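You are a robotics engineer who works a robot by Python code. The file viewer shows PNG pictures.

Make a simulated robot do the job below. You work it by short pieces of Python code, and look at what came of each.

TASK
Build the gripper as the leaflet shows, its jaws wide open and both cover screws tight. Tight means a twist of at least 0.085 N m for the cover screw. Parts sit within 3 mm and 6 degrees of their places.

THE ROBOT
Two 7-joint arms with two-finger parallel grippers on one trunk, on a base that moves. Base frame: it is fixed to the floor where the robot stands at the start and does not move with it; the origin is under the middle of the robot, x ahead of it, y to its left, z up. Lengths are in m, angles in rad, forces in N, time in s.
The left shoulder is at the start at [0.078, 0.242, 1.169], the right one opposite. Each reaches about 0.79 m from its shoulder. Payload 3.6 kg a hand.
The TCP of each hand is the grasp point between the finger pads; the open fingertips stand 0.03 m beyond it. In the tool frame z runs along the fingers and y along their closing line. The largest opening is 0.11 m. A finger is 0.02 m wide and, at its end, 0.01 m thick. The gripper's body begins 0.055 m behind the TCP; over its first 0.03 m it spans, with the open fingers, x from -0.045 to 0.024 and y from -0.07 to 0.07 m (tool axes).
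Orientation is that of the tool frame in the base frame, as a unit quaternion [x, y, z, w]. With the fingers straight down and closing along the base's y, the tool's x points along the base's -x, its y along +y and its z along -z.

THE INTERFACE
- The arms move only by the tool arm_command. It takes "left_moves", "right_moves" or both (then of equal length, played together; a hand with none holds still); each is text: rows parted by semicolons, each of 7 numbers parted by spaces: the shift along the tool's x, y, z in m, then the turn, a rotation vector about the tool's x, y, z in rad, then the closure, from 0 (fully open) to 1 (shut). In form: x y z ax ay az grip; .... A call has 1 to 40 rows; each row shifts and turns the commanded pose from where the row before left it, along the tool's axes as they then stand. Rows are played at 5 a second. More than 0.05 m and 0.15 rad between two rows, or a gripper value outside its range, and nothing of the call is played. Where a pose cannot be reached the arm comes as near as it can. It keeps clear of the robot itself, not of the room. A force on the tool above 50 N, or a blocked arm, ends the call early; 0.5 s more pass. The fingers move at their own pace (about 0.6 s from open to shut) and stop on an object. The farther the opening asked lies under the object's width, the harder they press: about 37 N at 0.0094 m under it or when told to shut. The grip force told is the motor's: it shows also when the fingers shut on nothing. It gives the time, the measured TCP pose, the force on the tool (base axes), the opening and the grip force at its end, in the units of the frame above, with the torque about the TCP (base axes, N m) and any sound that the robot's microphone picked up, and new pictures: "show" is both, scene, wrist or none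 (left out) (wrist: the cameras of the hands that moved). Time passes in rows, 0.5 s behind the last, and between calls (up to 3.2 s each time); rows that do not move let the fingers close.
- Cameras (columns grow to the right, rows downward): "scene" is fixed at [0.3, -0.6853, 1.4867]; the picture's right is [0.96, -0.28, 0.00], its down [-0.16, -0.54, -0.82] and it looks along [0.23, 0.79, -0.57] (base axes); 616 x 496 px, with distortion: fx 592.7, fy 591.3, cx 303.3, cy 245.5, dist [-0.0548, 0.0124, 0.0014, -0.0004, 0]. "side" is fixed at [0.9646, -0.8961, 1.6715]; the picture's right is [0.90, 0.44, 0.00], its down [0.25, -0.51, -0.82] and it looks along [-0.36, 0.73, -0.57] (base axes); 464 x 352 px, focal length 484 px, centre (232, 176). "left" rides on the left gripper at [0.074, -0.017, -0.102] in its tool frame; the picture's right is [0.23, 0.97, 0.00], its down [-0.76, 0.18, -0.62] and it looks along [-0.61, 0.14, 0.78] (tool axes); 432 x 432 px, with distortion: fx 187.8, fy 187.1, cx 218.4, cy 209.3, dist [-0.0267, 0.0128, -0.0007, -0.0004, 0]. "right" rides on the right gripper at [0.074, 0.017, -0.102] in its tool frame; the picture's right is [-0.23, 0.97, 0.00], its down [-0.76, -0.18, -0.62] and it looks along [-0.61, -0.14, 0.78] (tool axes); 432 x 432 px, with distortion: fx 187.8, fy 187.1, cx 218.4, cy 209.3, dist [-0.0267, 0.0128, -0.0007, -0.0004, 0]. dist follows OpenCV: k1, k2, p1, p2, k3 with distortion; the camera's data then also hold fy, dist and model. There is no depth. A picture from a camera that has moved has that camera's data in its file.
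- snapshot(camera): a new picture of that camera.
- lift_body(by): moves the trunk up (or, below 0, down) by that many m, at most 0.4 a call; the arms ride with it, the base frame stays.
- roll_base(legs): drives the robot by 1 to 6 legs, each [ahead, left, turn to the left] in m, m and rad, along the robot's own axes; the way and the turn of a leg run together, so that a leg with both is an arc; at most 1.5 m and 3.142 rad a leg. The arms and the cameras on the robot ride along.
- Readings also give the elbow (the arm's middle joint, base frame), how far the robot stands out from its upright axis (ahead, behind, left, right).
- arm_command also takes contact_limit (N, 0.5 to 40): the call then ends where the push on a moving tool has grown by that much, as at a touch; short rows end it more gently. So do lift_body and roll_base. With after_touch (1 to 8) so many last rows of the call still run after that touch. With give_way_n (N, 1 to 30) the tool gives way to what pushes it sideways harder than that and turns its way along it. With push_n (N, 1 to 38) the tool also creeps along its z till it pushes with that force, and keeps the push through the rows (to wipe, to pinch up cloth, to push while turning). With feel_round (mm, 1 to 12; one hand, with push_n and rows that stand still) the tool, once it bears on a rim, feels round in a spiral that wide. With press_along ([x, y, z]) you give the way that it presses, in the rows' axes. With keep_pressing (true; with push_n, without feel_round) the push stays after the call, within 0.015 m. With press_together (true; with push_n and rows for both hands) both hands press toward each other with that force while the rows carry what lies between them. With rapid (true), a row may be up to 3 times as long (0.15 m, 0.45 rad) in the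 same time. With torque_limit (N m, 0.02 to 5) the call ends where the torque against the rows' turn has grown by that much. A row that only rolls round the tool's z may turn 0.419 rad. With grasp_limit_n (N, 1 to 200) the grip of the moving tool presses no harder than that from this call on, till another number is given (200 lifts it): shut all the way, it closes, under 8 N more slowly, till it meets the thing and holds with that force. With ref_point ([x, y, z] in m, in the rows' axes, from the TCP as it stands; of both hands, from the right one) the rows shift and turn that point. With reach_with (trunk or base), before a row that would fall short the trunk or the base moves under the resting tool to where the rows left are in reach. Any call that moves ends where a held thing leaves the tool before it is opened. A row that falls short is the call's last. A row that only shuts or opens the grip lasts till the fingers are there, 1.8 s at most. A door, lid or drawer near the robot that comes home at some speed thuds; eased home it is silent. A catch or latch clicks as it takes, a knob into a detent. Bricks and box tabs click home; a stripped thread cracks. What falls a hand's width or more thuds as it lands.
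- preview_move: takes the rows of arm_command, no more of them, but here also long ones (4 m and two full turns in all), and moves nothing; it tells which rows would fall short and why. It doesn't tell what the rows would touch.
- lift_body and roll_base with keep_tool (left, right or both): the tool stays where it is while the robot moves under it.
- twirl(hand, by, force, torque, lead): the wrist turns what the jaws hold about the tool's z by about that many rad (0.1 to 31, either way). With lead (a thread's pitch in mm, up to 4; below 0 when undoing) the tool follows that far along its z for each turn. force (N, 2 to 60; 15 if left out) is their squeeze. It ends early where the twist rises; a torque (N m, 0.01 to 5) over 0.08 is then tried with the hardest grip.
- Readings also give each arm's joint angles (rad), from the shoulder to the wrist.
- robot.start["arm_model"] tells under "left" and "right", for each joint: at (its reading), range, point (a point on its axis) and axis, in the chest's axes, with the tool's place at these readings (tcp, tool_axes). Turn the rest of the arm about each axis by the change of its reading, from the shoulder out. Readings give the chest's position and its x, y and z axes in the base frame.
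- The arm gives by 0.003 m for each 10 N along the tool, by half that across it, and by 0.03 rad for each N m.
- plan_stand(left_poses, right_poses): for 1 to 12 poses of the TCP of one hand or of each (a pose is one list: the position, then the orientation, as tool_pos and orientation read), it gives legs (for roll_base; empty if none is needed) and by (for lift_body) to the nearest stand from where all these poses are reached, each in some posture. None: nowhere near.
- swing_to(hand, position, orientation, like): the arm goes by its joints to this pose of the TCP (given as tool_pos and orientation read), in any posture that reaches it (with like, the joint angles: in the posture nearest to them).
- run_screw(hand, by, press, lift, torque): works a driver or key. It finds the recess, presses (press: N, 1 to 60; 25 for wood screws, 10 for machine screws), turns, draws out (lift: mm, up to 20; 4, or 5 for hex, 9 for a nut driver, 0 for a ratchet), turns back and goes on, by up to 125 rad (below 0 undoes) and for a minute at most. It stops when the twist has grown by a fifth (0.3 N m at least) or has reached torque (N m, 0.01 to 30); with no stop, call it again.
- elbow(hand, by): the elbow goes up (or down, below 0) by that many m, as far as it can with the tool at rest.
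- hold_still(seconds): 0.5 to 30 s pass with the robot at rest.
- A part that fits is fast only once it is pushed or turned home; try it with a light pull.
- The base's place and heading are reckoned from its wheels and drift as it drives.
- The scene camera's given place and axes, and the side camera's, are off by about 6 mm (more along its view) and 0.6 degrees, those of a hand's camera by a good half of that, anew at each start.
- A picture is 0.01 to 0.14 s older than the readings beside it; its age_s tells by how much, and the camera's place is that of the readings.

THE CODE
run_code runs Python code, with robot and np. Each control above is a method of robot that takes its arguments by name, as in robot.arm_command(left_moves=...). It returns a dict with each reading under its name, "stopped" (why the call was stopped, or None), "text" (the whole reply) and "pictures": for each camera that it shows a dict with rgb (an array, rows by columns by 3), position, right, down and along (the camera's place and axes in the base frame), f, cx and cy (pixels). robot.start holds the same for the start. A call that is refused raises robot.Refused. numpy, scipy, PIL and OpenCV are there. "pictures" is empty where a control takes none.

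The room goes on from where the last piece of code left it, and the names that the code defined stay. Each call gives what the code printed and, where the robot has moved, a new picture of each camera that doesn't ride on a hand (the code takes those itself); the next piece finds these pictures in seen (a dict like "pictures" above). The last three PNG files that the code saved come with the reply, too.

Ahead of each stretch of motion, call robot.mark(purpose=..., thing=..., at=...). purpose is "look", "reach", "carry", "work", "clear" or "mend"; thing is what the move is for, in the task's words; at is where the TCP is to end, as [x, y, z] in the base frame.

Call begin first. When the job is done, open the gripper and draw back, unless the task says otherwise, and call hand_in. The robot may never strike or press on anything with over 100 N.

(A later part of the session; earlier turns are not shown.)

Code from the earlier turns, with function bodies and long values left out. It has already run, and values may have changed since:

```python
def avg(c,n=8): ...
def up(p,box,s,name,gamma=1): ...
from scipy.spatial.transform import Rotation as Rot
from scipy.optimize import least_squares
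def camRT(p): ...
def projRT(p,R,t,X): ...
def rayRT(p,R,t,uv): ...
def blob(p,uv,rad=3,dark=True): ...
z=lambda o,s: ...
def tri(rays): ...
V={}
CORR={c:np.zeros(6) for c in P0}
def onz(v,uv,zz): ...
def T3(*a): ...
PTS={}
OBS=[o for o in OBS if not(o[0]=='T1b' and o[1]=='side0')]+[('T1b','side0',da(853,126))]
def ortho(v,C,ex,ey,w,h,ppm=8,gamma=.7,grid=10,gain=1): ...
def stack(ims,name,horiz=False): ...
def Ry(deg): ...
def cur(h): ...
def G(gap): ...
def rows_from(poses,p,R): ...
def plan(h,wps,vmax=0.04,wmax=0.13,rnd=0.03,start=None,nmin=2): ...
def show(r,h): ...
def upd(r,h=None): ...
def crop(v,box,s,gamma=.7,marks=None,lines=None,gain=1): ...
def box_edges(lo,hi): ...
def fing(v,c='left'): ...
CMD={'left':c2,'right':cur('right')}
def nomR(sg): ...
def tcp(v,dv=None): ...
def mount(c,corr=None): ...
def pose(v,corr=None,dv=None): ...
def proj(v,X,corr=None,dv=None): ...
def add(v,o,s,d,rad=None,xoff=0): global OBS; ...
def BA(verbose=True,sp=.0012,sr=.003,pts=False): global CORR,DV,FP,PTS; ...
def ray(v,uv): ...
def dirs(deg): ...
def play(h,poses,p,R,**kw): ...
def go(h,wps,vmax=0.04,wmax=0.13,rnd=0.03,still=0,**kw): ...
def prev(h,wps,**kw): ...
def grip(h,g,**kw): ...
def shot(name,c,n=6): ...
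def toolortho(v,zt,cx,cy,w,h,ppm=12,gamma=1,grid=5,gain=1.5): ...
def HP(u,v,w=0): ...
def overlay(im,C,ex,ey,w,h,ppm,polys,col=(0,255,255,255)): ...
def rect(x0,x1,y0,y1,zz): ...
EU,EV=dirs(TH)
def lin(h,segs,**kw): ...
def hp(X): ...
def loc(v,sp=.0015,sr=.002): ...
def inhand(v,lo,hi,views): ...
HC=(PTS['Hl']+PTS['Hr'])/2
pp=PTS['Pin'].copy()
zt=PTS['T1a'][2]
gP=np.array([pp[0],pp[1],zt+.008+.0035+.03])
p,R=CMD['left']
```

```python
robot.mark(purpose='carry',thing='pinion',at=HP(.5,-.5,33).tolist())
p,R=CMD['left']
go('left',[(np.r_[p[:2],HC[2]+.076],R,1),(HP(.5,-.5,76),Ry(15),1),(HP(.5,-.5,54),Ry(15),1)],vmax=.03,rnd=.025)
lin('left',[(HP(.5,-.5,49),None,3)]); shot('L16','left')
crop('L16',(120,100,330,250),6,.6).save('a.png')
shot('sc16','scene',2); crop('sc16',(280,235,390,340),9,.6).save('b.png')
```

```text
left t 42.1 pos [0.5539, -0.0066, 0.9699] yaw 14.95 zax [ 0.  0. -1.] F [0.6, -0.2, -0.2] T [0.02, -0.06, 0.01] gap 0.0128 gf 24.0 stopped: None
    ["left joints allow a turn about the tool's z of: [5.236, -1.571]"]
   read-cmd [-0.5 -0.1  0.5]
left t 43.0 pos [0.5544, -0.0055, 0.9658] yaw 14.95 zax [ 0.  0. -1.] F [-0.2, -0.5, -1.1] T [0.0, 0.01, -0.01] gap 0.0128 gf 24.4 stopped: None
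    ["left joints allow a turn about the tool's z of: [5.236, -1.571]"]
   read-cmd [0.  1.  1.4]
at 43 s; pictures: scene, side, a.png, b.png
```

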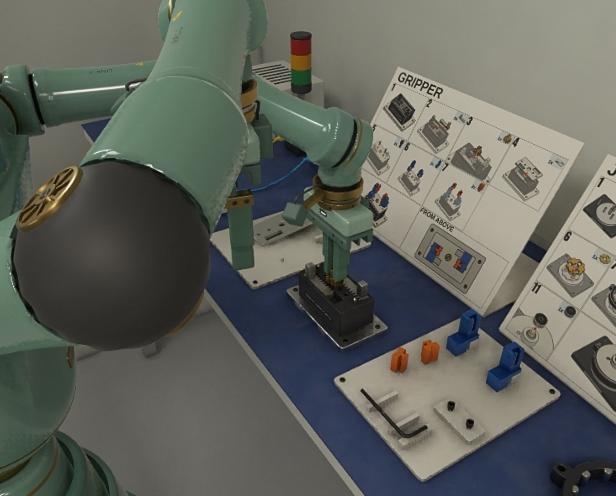

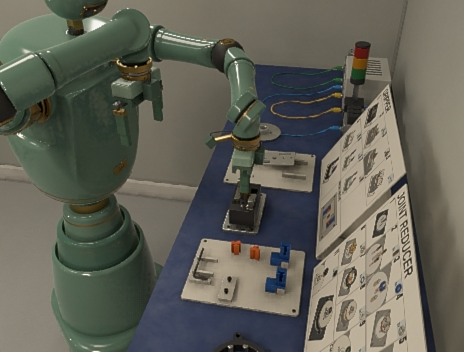

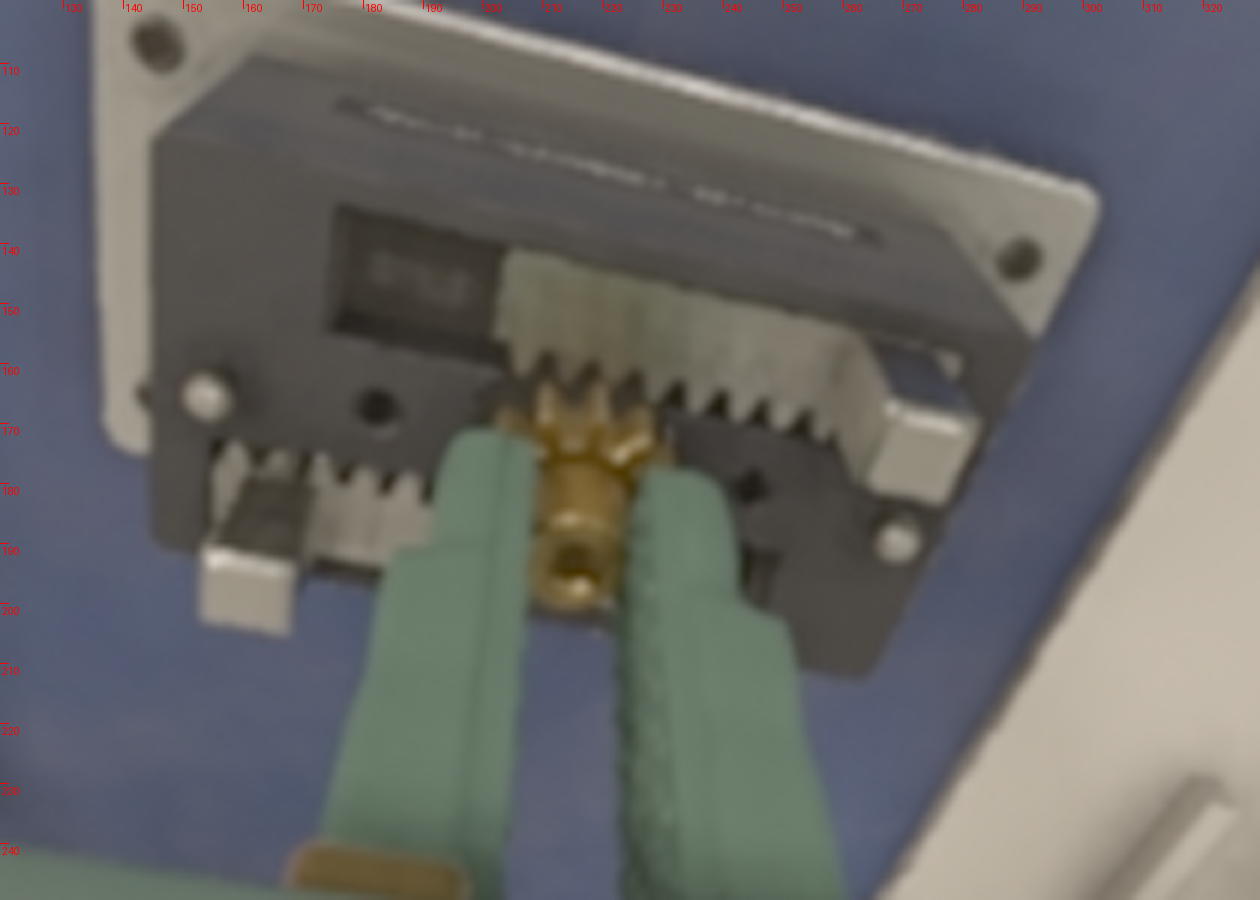

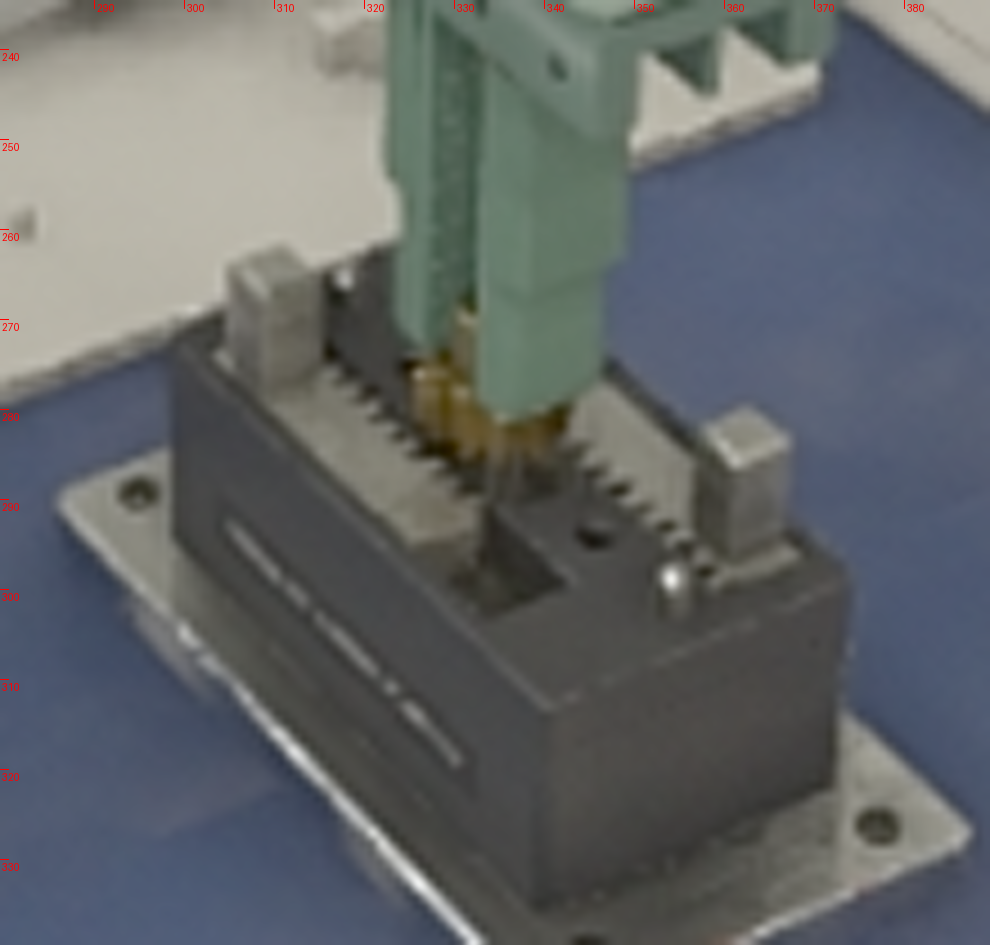

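```python
add('L16',(120,100),6,{'Bnl':(1019,260),'Bnr':(158,45),'Hr':(378,407),'Hl':(750,487)},5.2)
add('L16',(120,100),6,{'K3':(337,202),'K4':(329,333)})
BA(False); HC=(PTS['Hl']+PTS['Hr'])/2; print(HC,CORR['left']*1000)
loc('L16'); print(hp(CMD['left'][0]))
p,R=tcp('L16')
c=p+R.apply([-.0005,.0005,.0335]); print('pinion',hp(c))
stack([ortho('L16',HC,EU,EV,110,64,11,.6,5),ortho('L16',[HC[0],HC[1],c[2]],EU,EV,110,44,11,.6,5)],'a.png')
```

```text
[ 0.5549 -0.0065  0.9151] [ 2.0337  1.1151  3.3965 -1.3549  0.4641 -5.7746]
L16 dv [-0.35  0.87 -0.24  0.84 -0.3  -1.1 ] res [[0.0, 0.3], [0.0, 0.0], [-0.1, -0.1], [0.1, -0.1], [0.2, -0.1], [-0.5, 0.1]] tcp(h) [-1.06 -0.64 49.07]
[-0.1307 -0.5256 49.3106]
pinion [-1.5844 -0.1183 15.5729]
at 43 s; pictures: a.png
```

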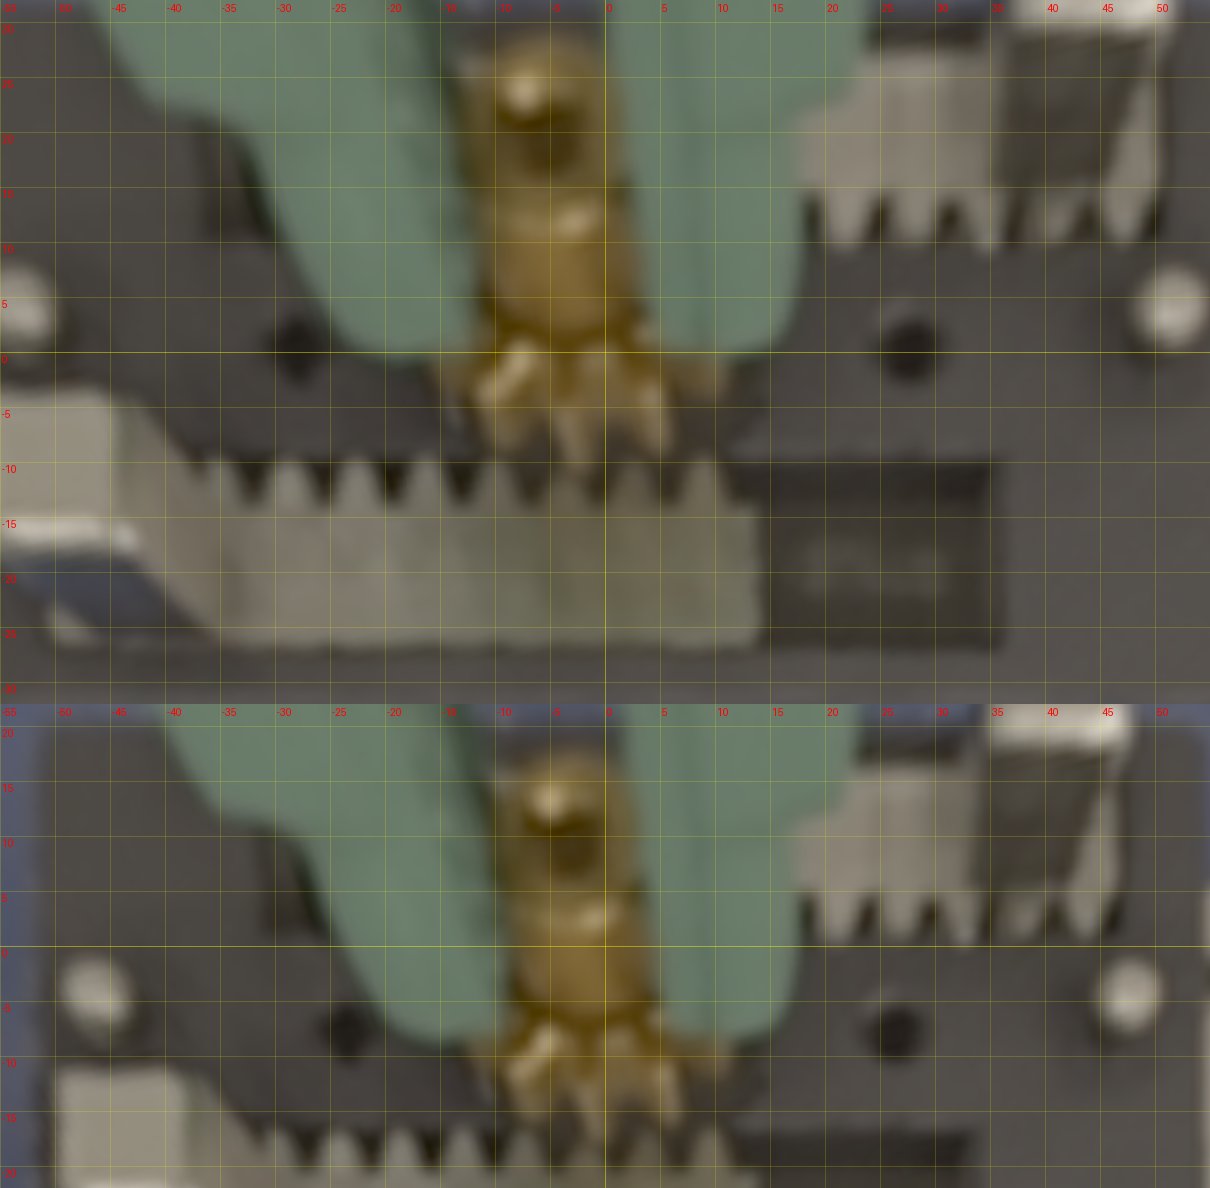

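```python
CMD['left']=(CMD['left'][0]+[0,.0009,0],CMD['left'][1])
p,R=CMD['left']; q=p+.0012*EU
r=lin('left',[(q-[0,0,.001],None,2),(q-[0,0,.017],None,16)],contact_limit=4)
print(hp(cur('left')[0]))
shot('L17','left'); crop('L17',(120,100,330,250),6,.6).save('a.png')
shot('sc17','scene',2); crop('sc17',(280,235,390,340),9,.6).save('b.png')
```

```text
left t 46.9 pos [0.5552, -0.0066, 0.9487] yaw 14.82 zax [-0.0022  0.0017 -1.    ] F [1.7, 0.0, 0.3] T [0.05, -0.03, -0.02] gap 0.0128 gf 24.2 stopped: None
    ["left joints allow a turn about the tool's z of: [5.236, -1.571]"]
   read-cmd [0.5 0.2 1.3]
[ 0.1306  0.2393 33.6123]
at 47 s; pictures: scene, side, a.png, b.png
```

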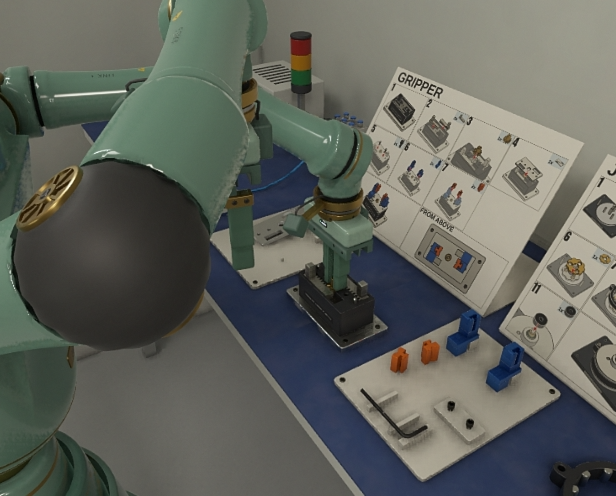

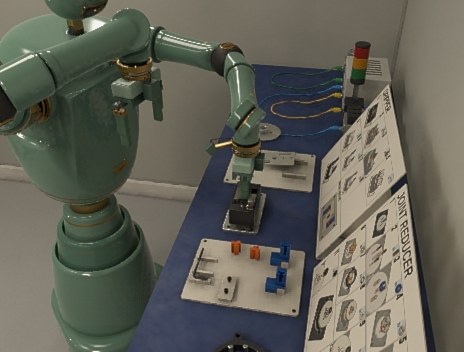

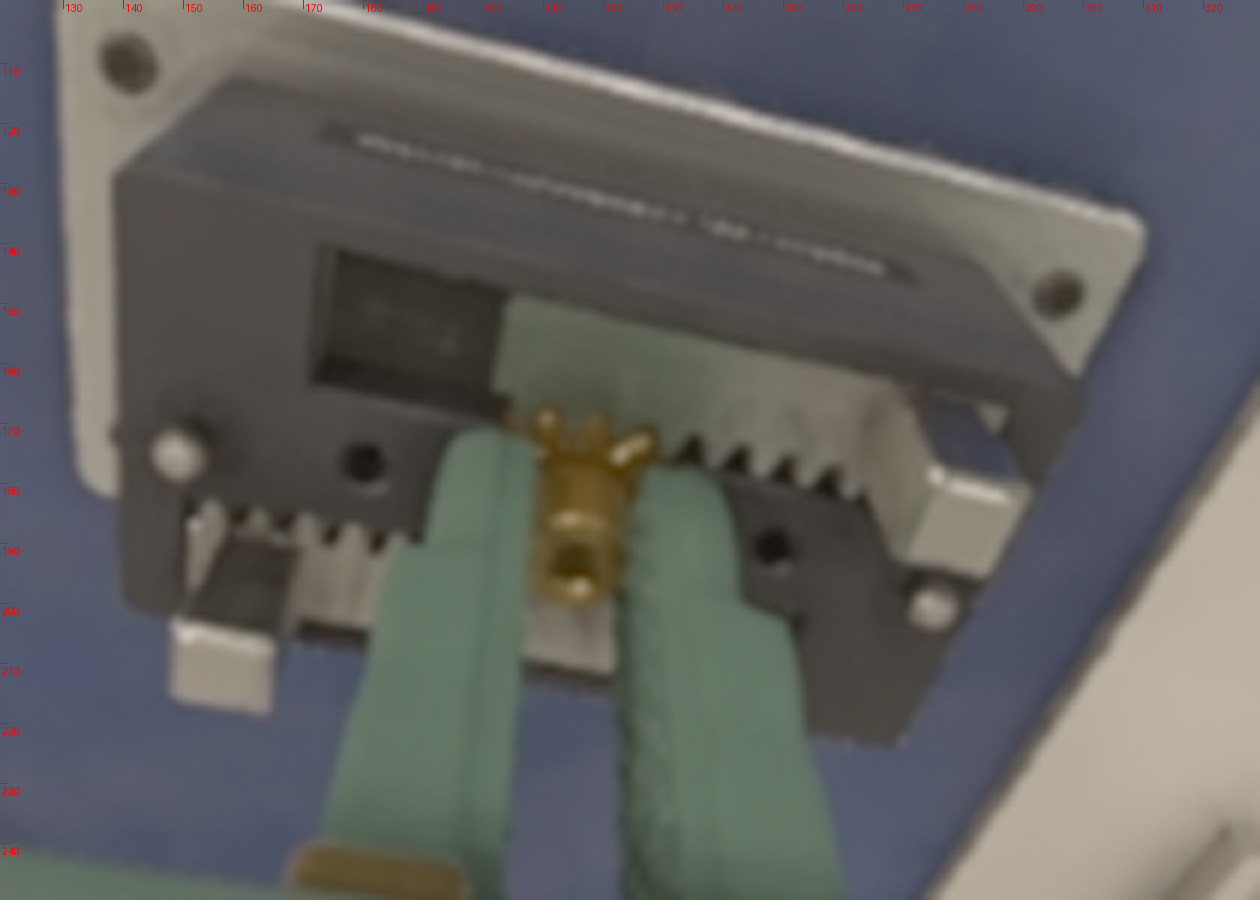

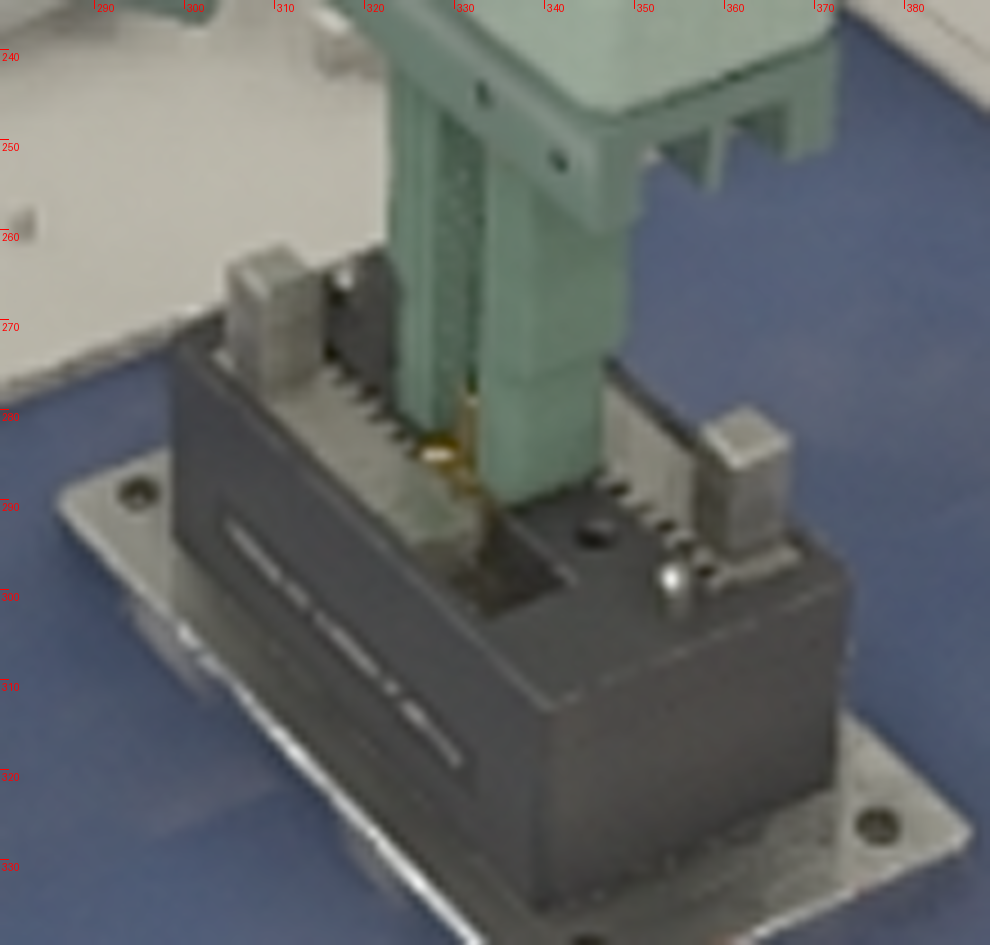

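```python
def covpts(s):
    a,b,c,d=s
    return {'C1':[-50,0,0],'C2':[-28,0,0],'C3':[0,0,0],'C4':[28,0,0],'C5':[50,0,0],
     'S1a':[-b,-c,0],'S1b':[-a,-c,0],'S1c':[-a,-d,0],'S1d':[-b,-d,0],'S2a':[a,d,0],'S2b':[b,d,0],'S2c':[b,c,0],'S2d':[a,c,0]}
def f(x):
    M=covpts(x[6:]); R=Rot.from_rotvec(x[3:6]); r=[]
    for n,v,uv in OBS:
        if n in M and v!='L14': r.append((proj(v,x[:3]+R.apply(np.array(M[n])/1000))[0]-uv)/.3)
    return np.concatenate(r)
s=least_squares(f,np.r_[PTS['C3'],(Rot.from_euler('z',15,degrees=True)*Rot.from_euler('y',-7.5,degrees=True)).as_rotvec(),12,47,13.7,27.3],loss='soft_l1',x_scale=[.001]*3+[.01]*3+[1]*4)
CP,CR=s.x[:3],Rot.from_rotvec(s.x[3:6]); print(CP,CR.as_euler('ZYX',degrees=True),s.x[6:],np.sqrt(np.mean(s.fun**2))*.3)
M=CR.as_matrix()
stack([ortho(v,CP,M[:,0],M[:,1],140,80,8,1,5,1.3) for v in['L2','L8']],'a.png')
# side face toward the scene camera
stack([ortho(v,CP-.0315*M[:,1],M[:,0],M[:,2],140,36,9,1,5,1.3) for v in['sc17','L8','L14']],'b.png')
```

```text
[0.5345 0.2461 0.8794] [14.3796 -7.5709  0.876 ] [11.2364 46.5337 13.8336 27.4193] 0.3455817641529219
at 47 s; pictures: a.png, b.png
```

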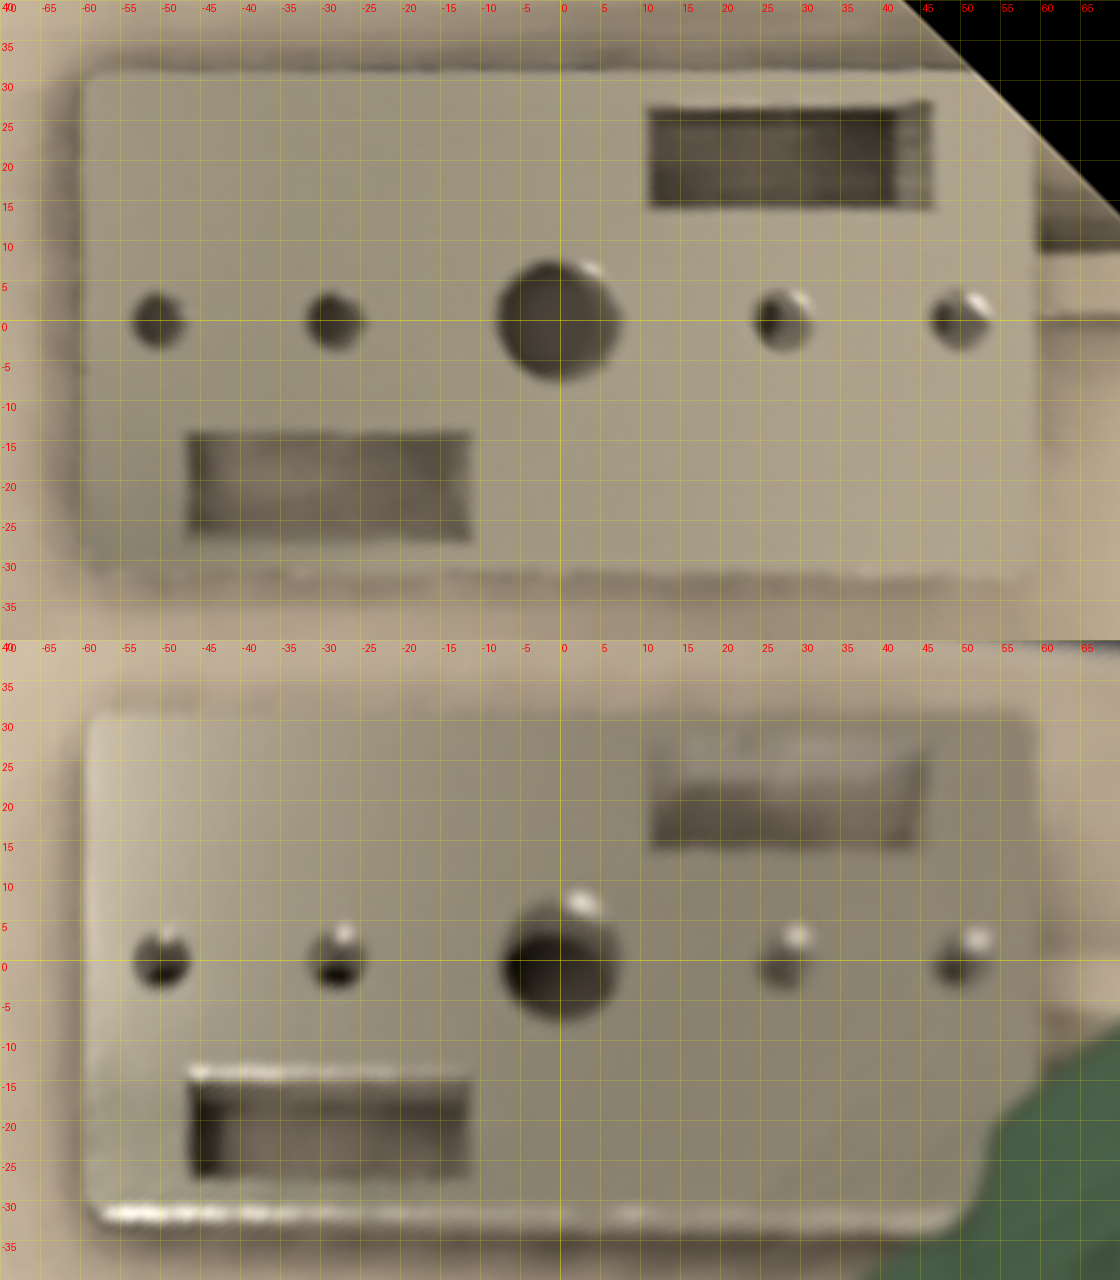

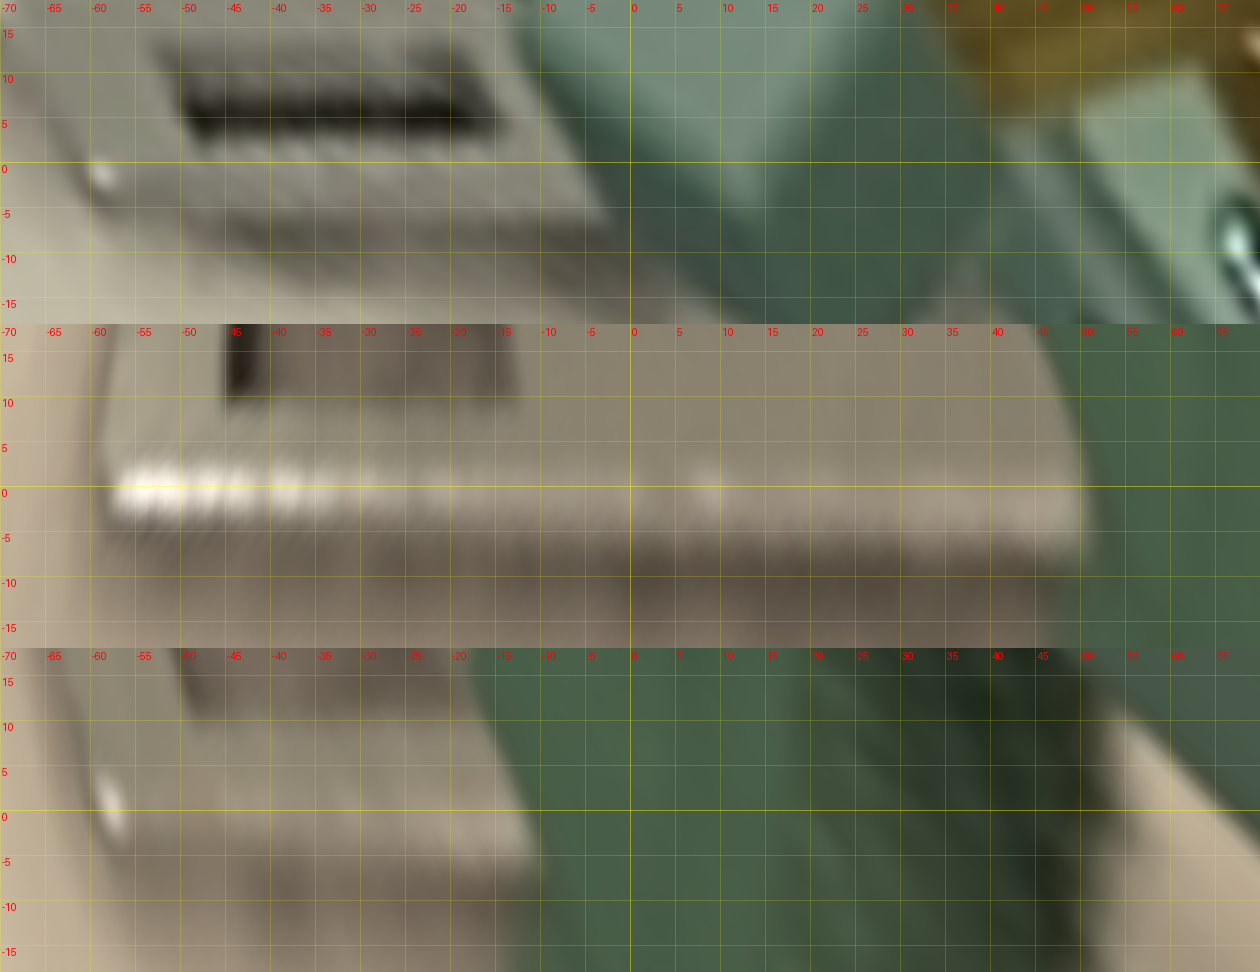

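```python
CR=Rot.from_euler('ZYX',[14.4,-7.55,0.2],degrees=True); n=CR.as_matrix()[:,2]
RC=CR*Rot.from_quat([0,1,0,0]); gC=CP+.0240*n
robot.mark(purpose='clear',thing='pinion',at=(CMD['left'][0]+[0,0,.04]).tolist())
grip('left',G(.021))
p,R=CMD['left']
robot.mark(purpose='reach',thing='cover',at=gC.tolist())
go('left',[(p+[0,0,.045],R,G(.025)),(gC+.085*n,RC,G(.078)),(gC+.022*n,RC,G(.078))],vmax=.035,rnd=.03)
lin('left',[(gC+.015*n,None,3)]); shot('L18','left')
crop('L18',(100,70,340,260),5,.8).save('a.png')
shot('sc18','scene',2); crop('sc18',(280,235,390,340),9,.6).save('b.png')
```

```text
left t 47.6 pos [0.5539, -0.0066, 0.9485] yaw 14.82 zax [-0.0022  0.0017 -1.    ] F [-0.4, 0.6, -0.5] T [-0.03, -0.01, -0.02] gap 0.021 gf 0.0 stopped: None
    ["left joints allow a turn about the tool's z of: [5.236, -1.571]"]
   read-cmd [-0.8  0.2  1.1]
left t 50.7 pos [0.53, 0.2418, 0.9256] yaw 14.26 zax [ 0.124   0.0377 -0.9916] F [-0.5, -0.4, 0.1] T [0.05, 0.02, 0.0] gap 0.0773 gf 0.0 stopped: None
    ["left joints allow a turn about the tool's z of: [4.887, -1.396]"]
   read-cmd [ 1.3 -2.7  0.6]
left t 51.6 pos [0.53, 0.2428, 0.9196] yaw 14.26 zax [ 0.124   0.0377 -0.9916] F [-0.5, 0.6, -0.2] T [0.02, 0.02, -0.03] gap 0.0773 gf 0.1 stopped: None
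    ["left joints allow a turn about the tool's z of: [4.887, -1.396]"]
   read-cmd [ 0.4 -1.9  1.5]
at 52 s; pictures: scene, side, a.png, b.png
```

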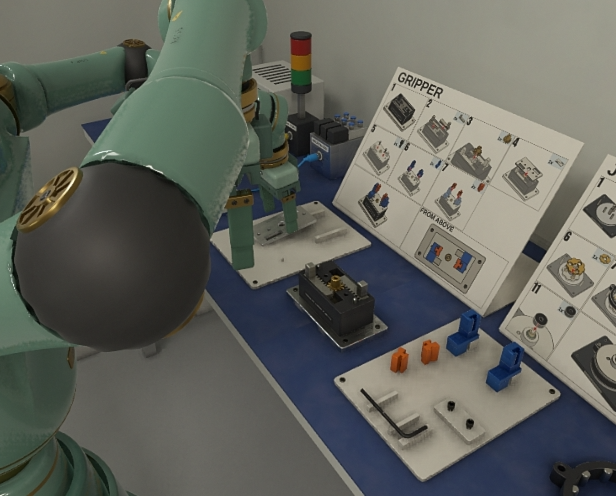

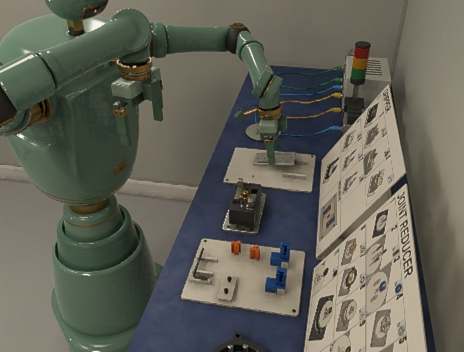

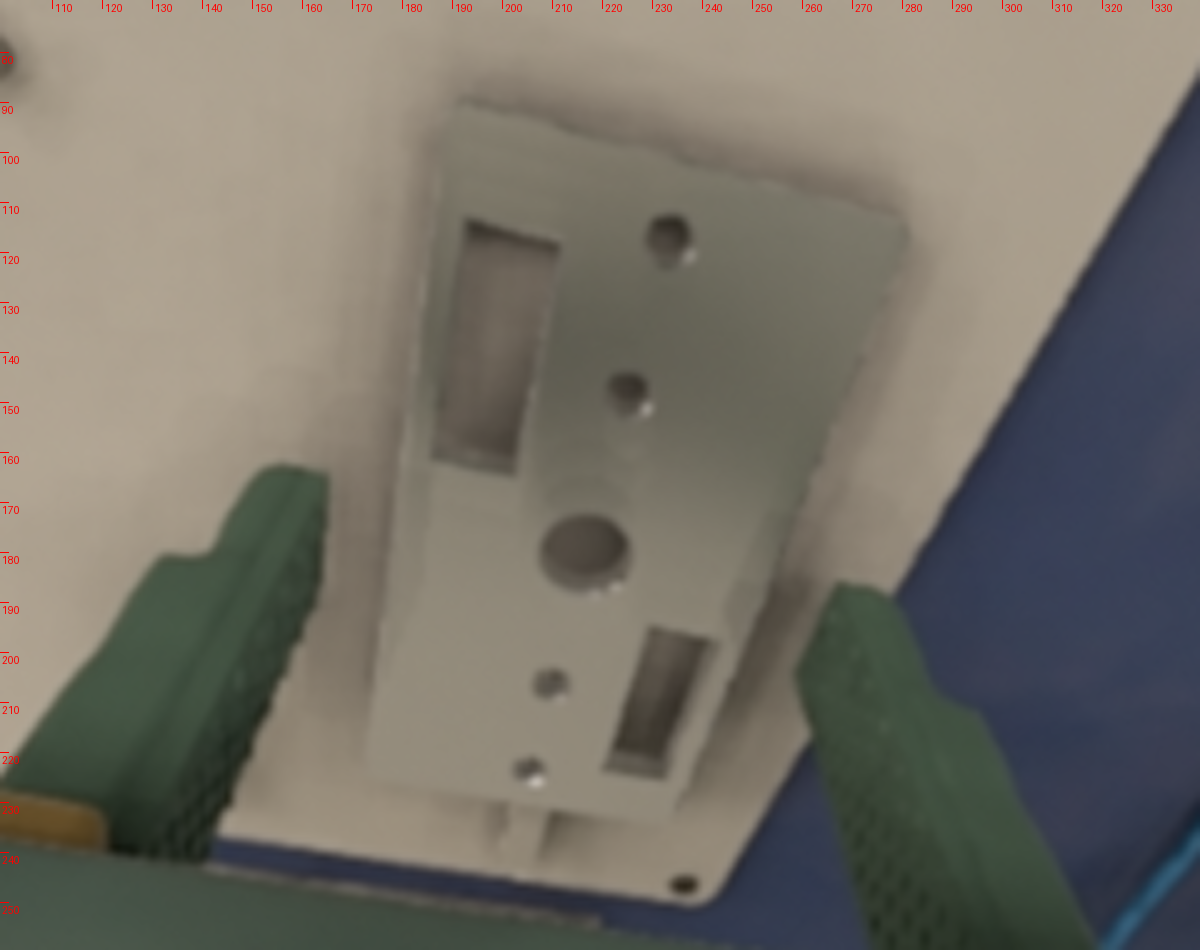

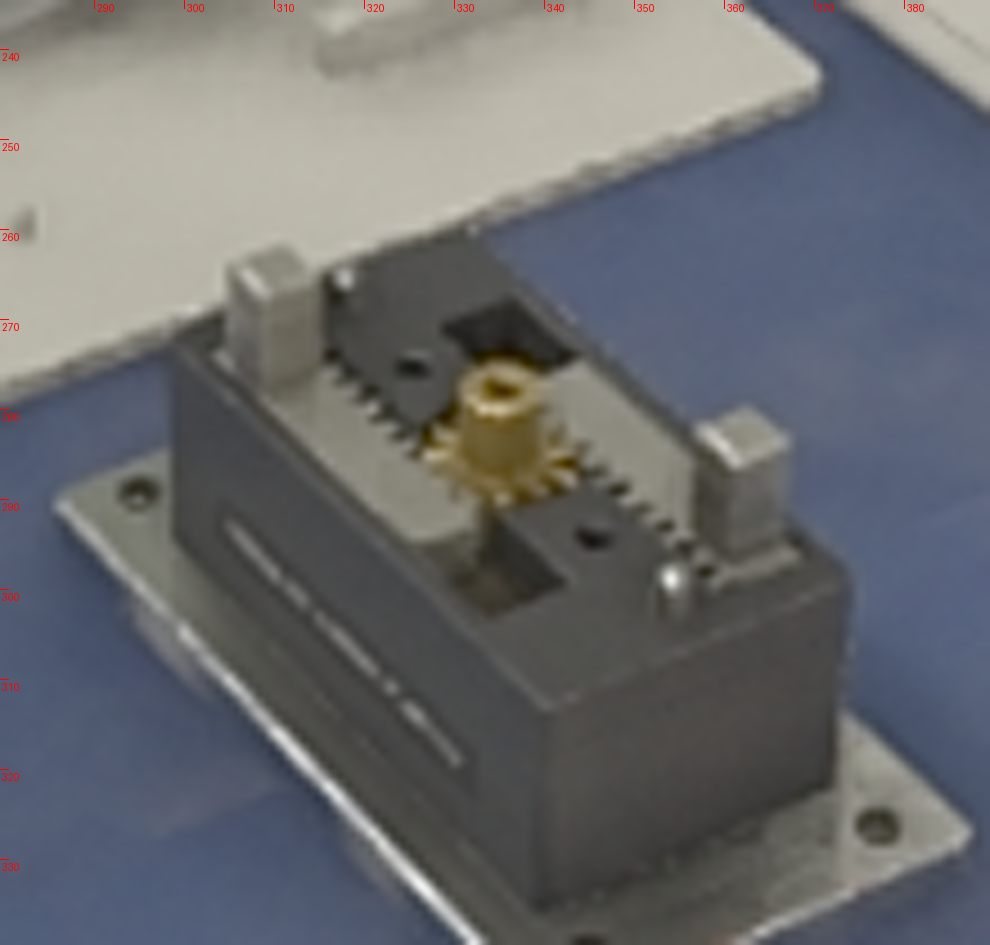

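```python
add('L18',(100,70),5,{'C1':(669,241),'C2':(629,395),'C3':(586,553),'C4':(551,685),'C5':(529,772),'S1d':(465,215),'S1a':(563,243),'S1b':(516,477),'S1c':(430,459),'S2d':(649,623),'S2a':(719,638),'S2b':(668,782),'S2c':(601,771),'T1b':(684,885)})
COV=covpts([11.3,46.9,13.7,27.4])
def fit_in_tool(v,obs,x0,model=COV):
    c=V[v]['cam']
    f=lambda x:np.concatenate([(projRT(V[v],*mount(c),x[:3]+Rot.from_rotvec(x[3:]).apply(np.array(model[n])*[-1,1,-1]/1000))[0]-uv)/.3 for n,uv in obs if n in model])
    s=least_squares(f,x0,loss='soft_l1',x_scale=.001); print('in tool mm',(s.x[:3]*1000).round(2),'deg',np.degrees(s.x[3:]).round(2),'rms',np.sqrt(np.mean(s.fun**2))*.3); return s.x
x=fit_in_tool('L18',[(n,uv) for n,v,uv in OBS if v=='L18'],np.r_[0,0,.039,0,0,0])
loc('L18'); p,R=tcp('L18'); print(R.inv().apply(CP-p)*1000,np.degrees((R.inv()*RC).as_rotvec()))
```

```text
in tool mm [-1.    1.25 39.6 ] deg [ 1.14 -1.12 -0.21] rms 0.24754530236070268
L18 dv [-0.13 -1.24 -0.65 -0.07  0.24 -1.25] res [[0.3, 0.0], [-0.1, 0.1], [0.1, 0.4], [0.0, 0.1], [0.1, -0.2], [-0.4, 0.4], [0.3, -0.5], [0.1, -0.2], [-0.1, -0.4], [-0.2, 0.5], [-0.8, -0.6], [-0.1, -0.1], [0.1, 0.1], [-0.0, 0.1]] tcp(h) [-248.1    40.07    2.32]
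[-0.5214  1.1804 38.4162] [-0.01   -0.0142 -0.071 ]
at 52 s; pictures: none, as the robot has not moved
```

```python
CMD['left']=(CMD['left'][0]+[0,-.0008,0],CMD['left'][1])
p,R=CMD['left']; q=p+R.apply([-.0005,.0007,.0148])
lin('left',[(q,None,4,G(.070)),(q,None,1,1.0)],grasp_limit_n=36); shot('L19','left')
crop('L19',(100,70,340,260),5,.8).save('a.png')
shot('sc19','scene',2); crop('sc19',(240,180,340,260),10,.9).save('b.png')
```

```text
left t 53.8 pos [0.5314, 0.2467, 0.9034] yaw 14.39 zax [ 0.1264  0.0341 -0.9914] F [-0.5, -0.1, 1.0] T [0.02, -0.02, 0.03] gap 0.0631 gf 37.2 stopped: None
    ["left joints allow a turn about the tool's z of: [4.712, -1.396]"]
   read-cmd [-0.3  1.4 -0. ]
at 54 s; pictures: scene, side, a.png, b.png
```

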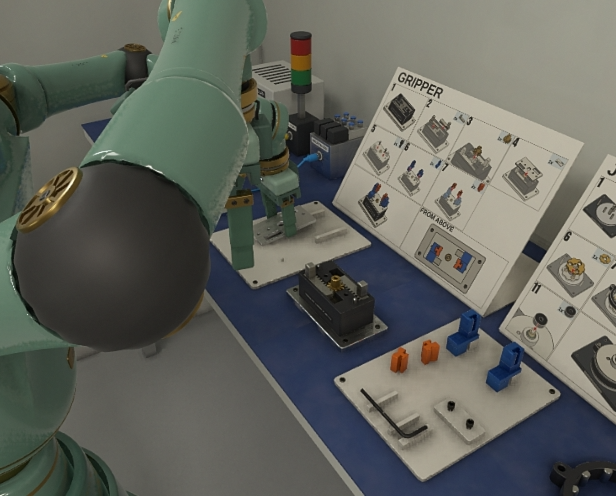

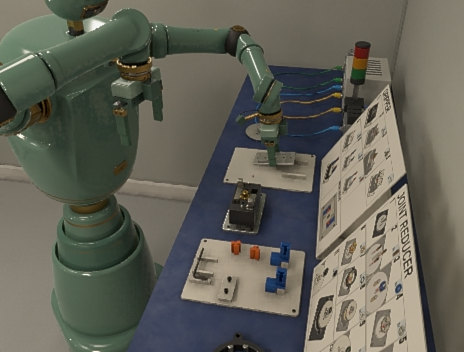

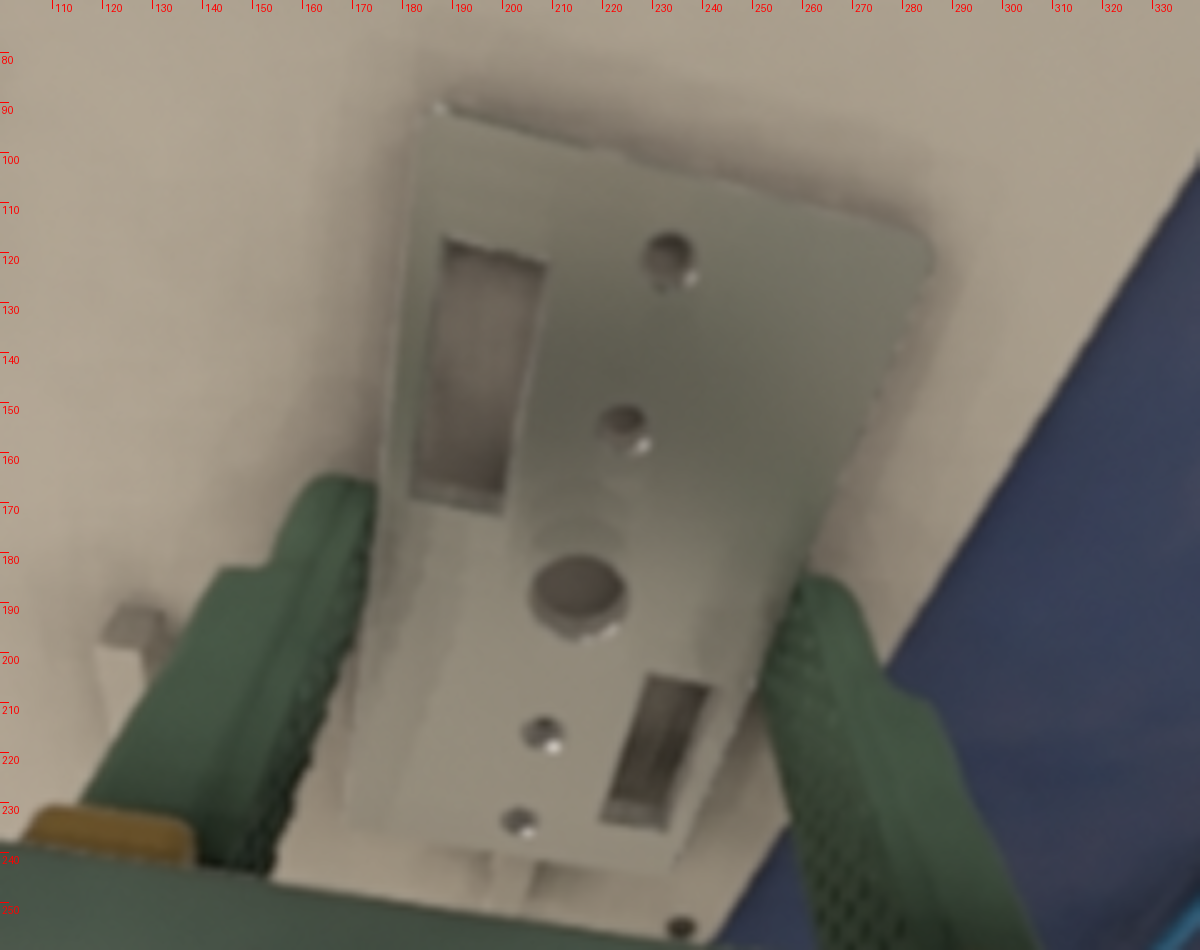

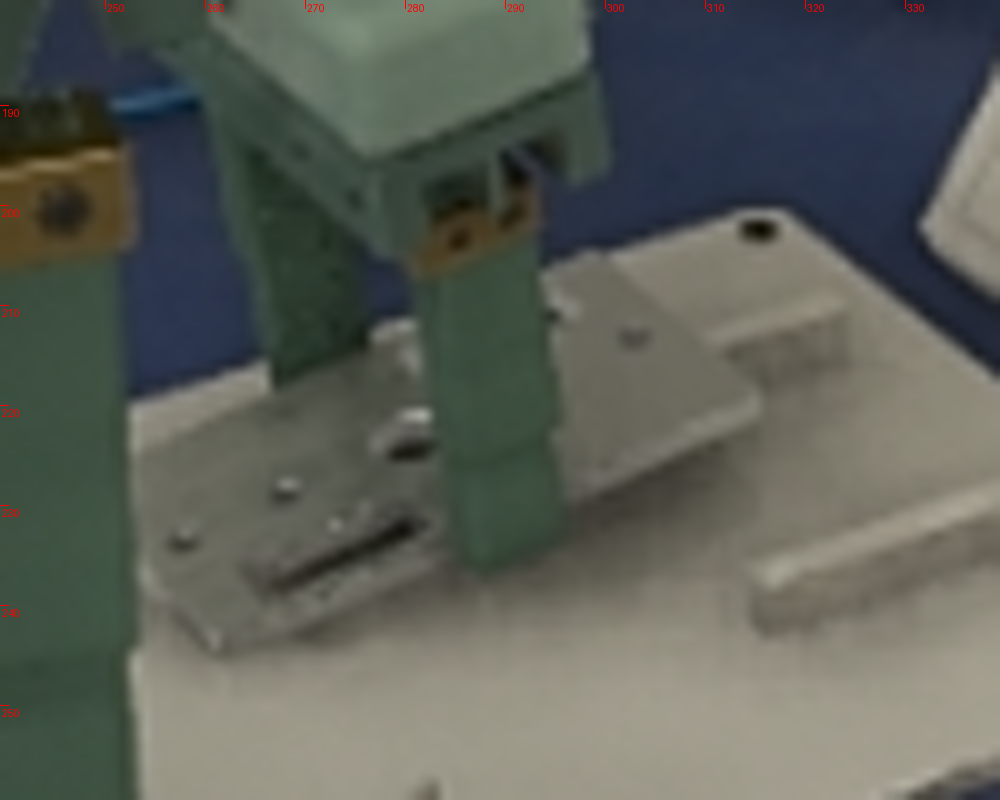

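```python
robot.mark(purpose='carry',thing='cover',at=HP(0,0,30).tolist())
p,R=CMD['left']
go('left',[(np.r_[p[:2],HC[2]+.07],Ry(5),1),(HP(0,-.5,80),Ry(-75),1),(HP(0,-.5,62),Ry(-75),1)],vmax=.03,wmax=.12,rnd=.03)
lin('left',[(HP(0,-.5,56),None,4)]); shot('L20','left')
crop('L20',(100,60,340,260),5,.7).save('a.png')
shot('sc20','scene',2); crop('sc20',(280,225,400,340),9,.6).save('b.png')
shot('sd20','side',2); crop('sd20',(210,160,290,240),11,.6).save('c.png')
```

```text
left t 57.6 pos [0.552, -0.0044, 0.9786] yaw -74.89 zax [-0.0032  0.0024 -1.    ] F [-1.1, -0.4, -1.4] T [-0.04, 0.02, -0.02] gap 0.0631 gf 37.7 stopped: None
    ["left joints allow a turn about the tool's z of: [3.84, -3.142]"]
   read-cmd [-2.5  2.3  1.5]
left t 58.8 pos [0.5539, -0.0063, 0.9716] yaw -74.73 zax [-0.0028 -0.0004 -1.    ] F [0.0, 0.1, -1.7] T [-0.01, 0.05, 0.03] gap 0.0631 gf 37.0 stopped: None
    ["left joints allow a turn about the tool's z of: [3.665, -3.142]"]
   read-cmd [-0.6  0.4  0.5]
at 59 s; pictures: scene, side, a.png, b.png, c.png
```

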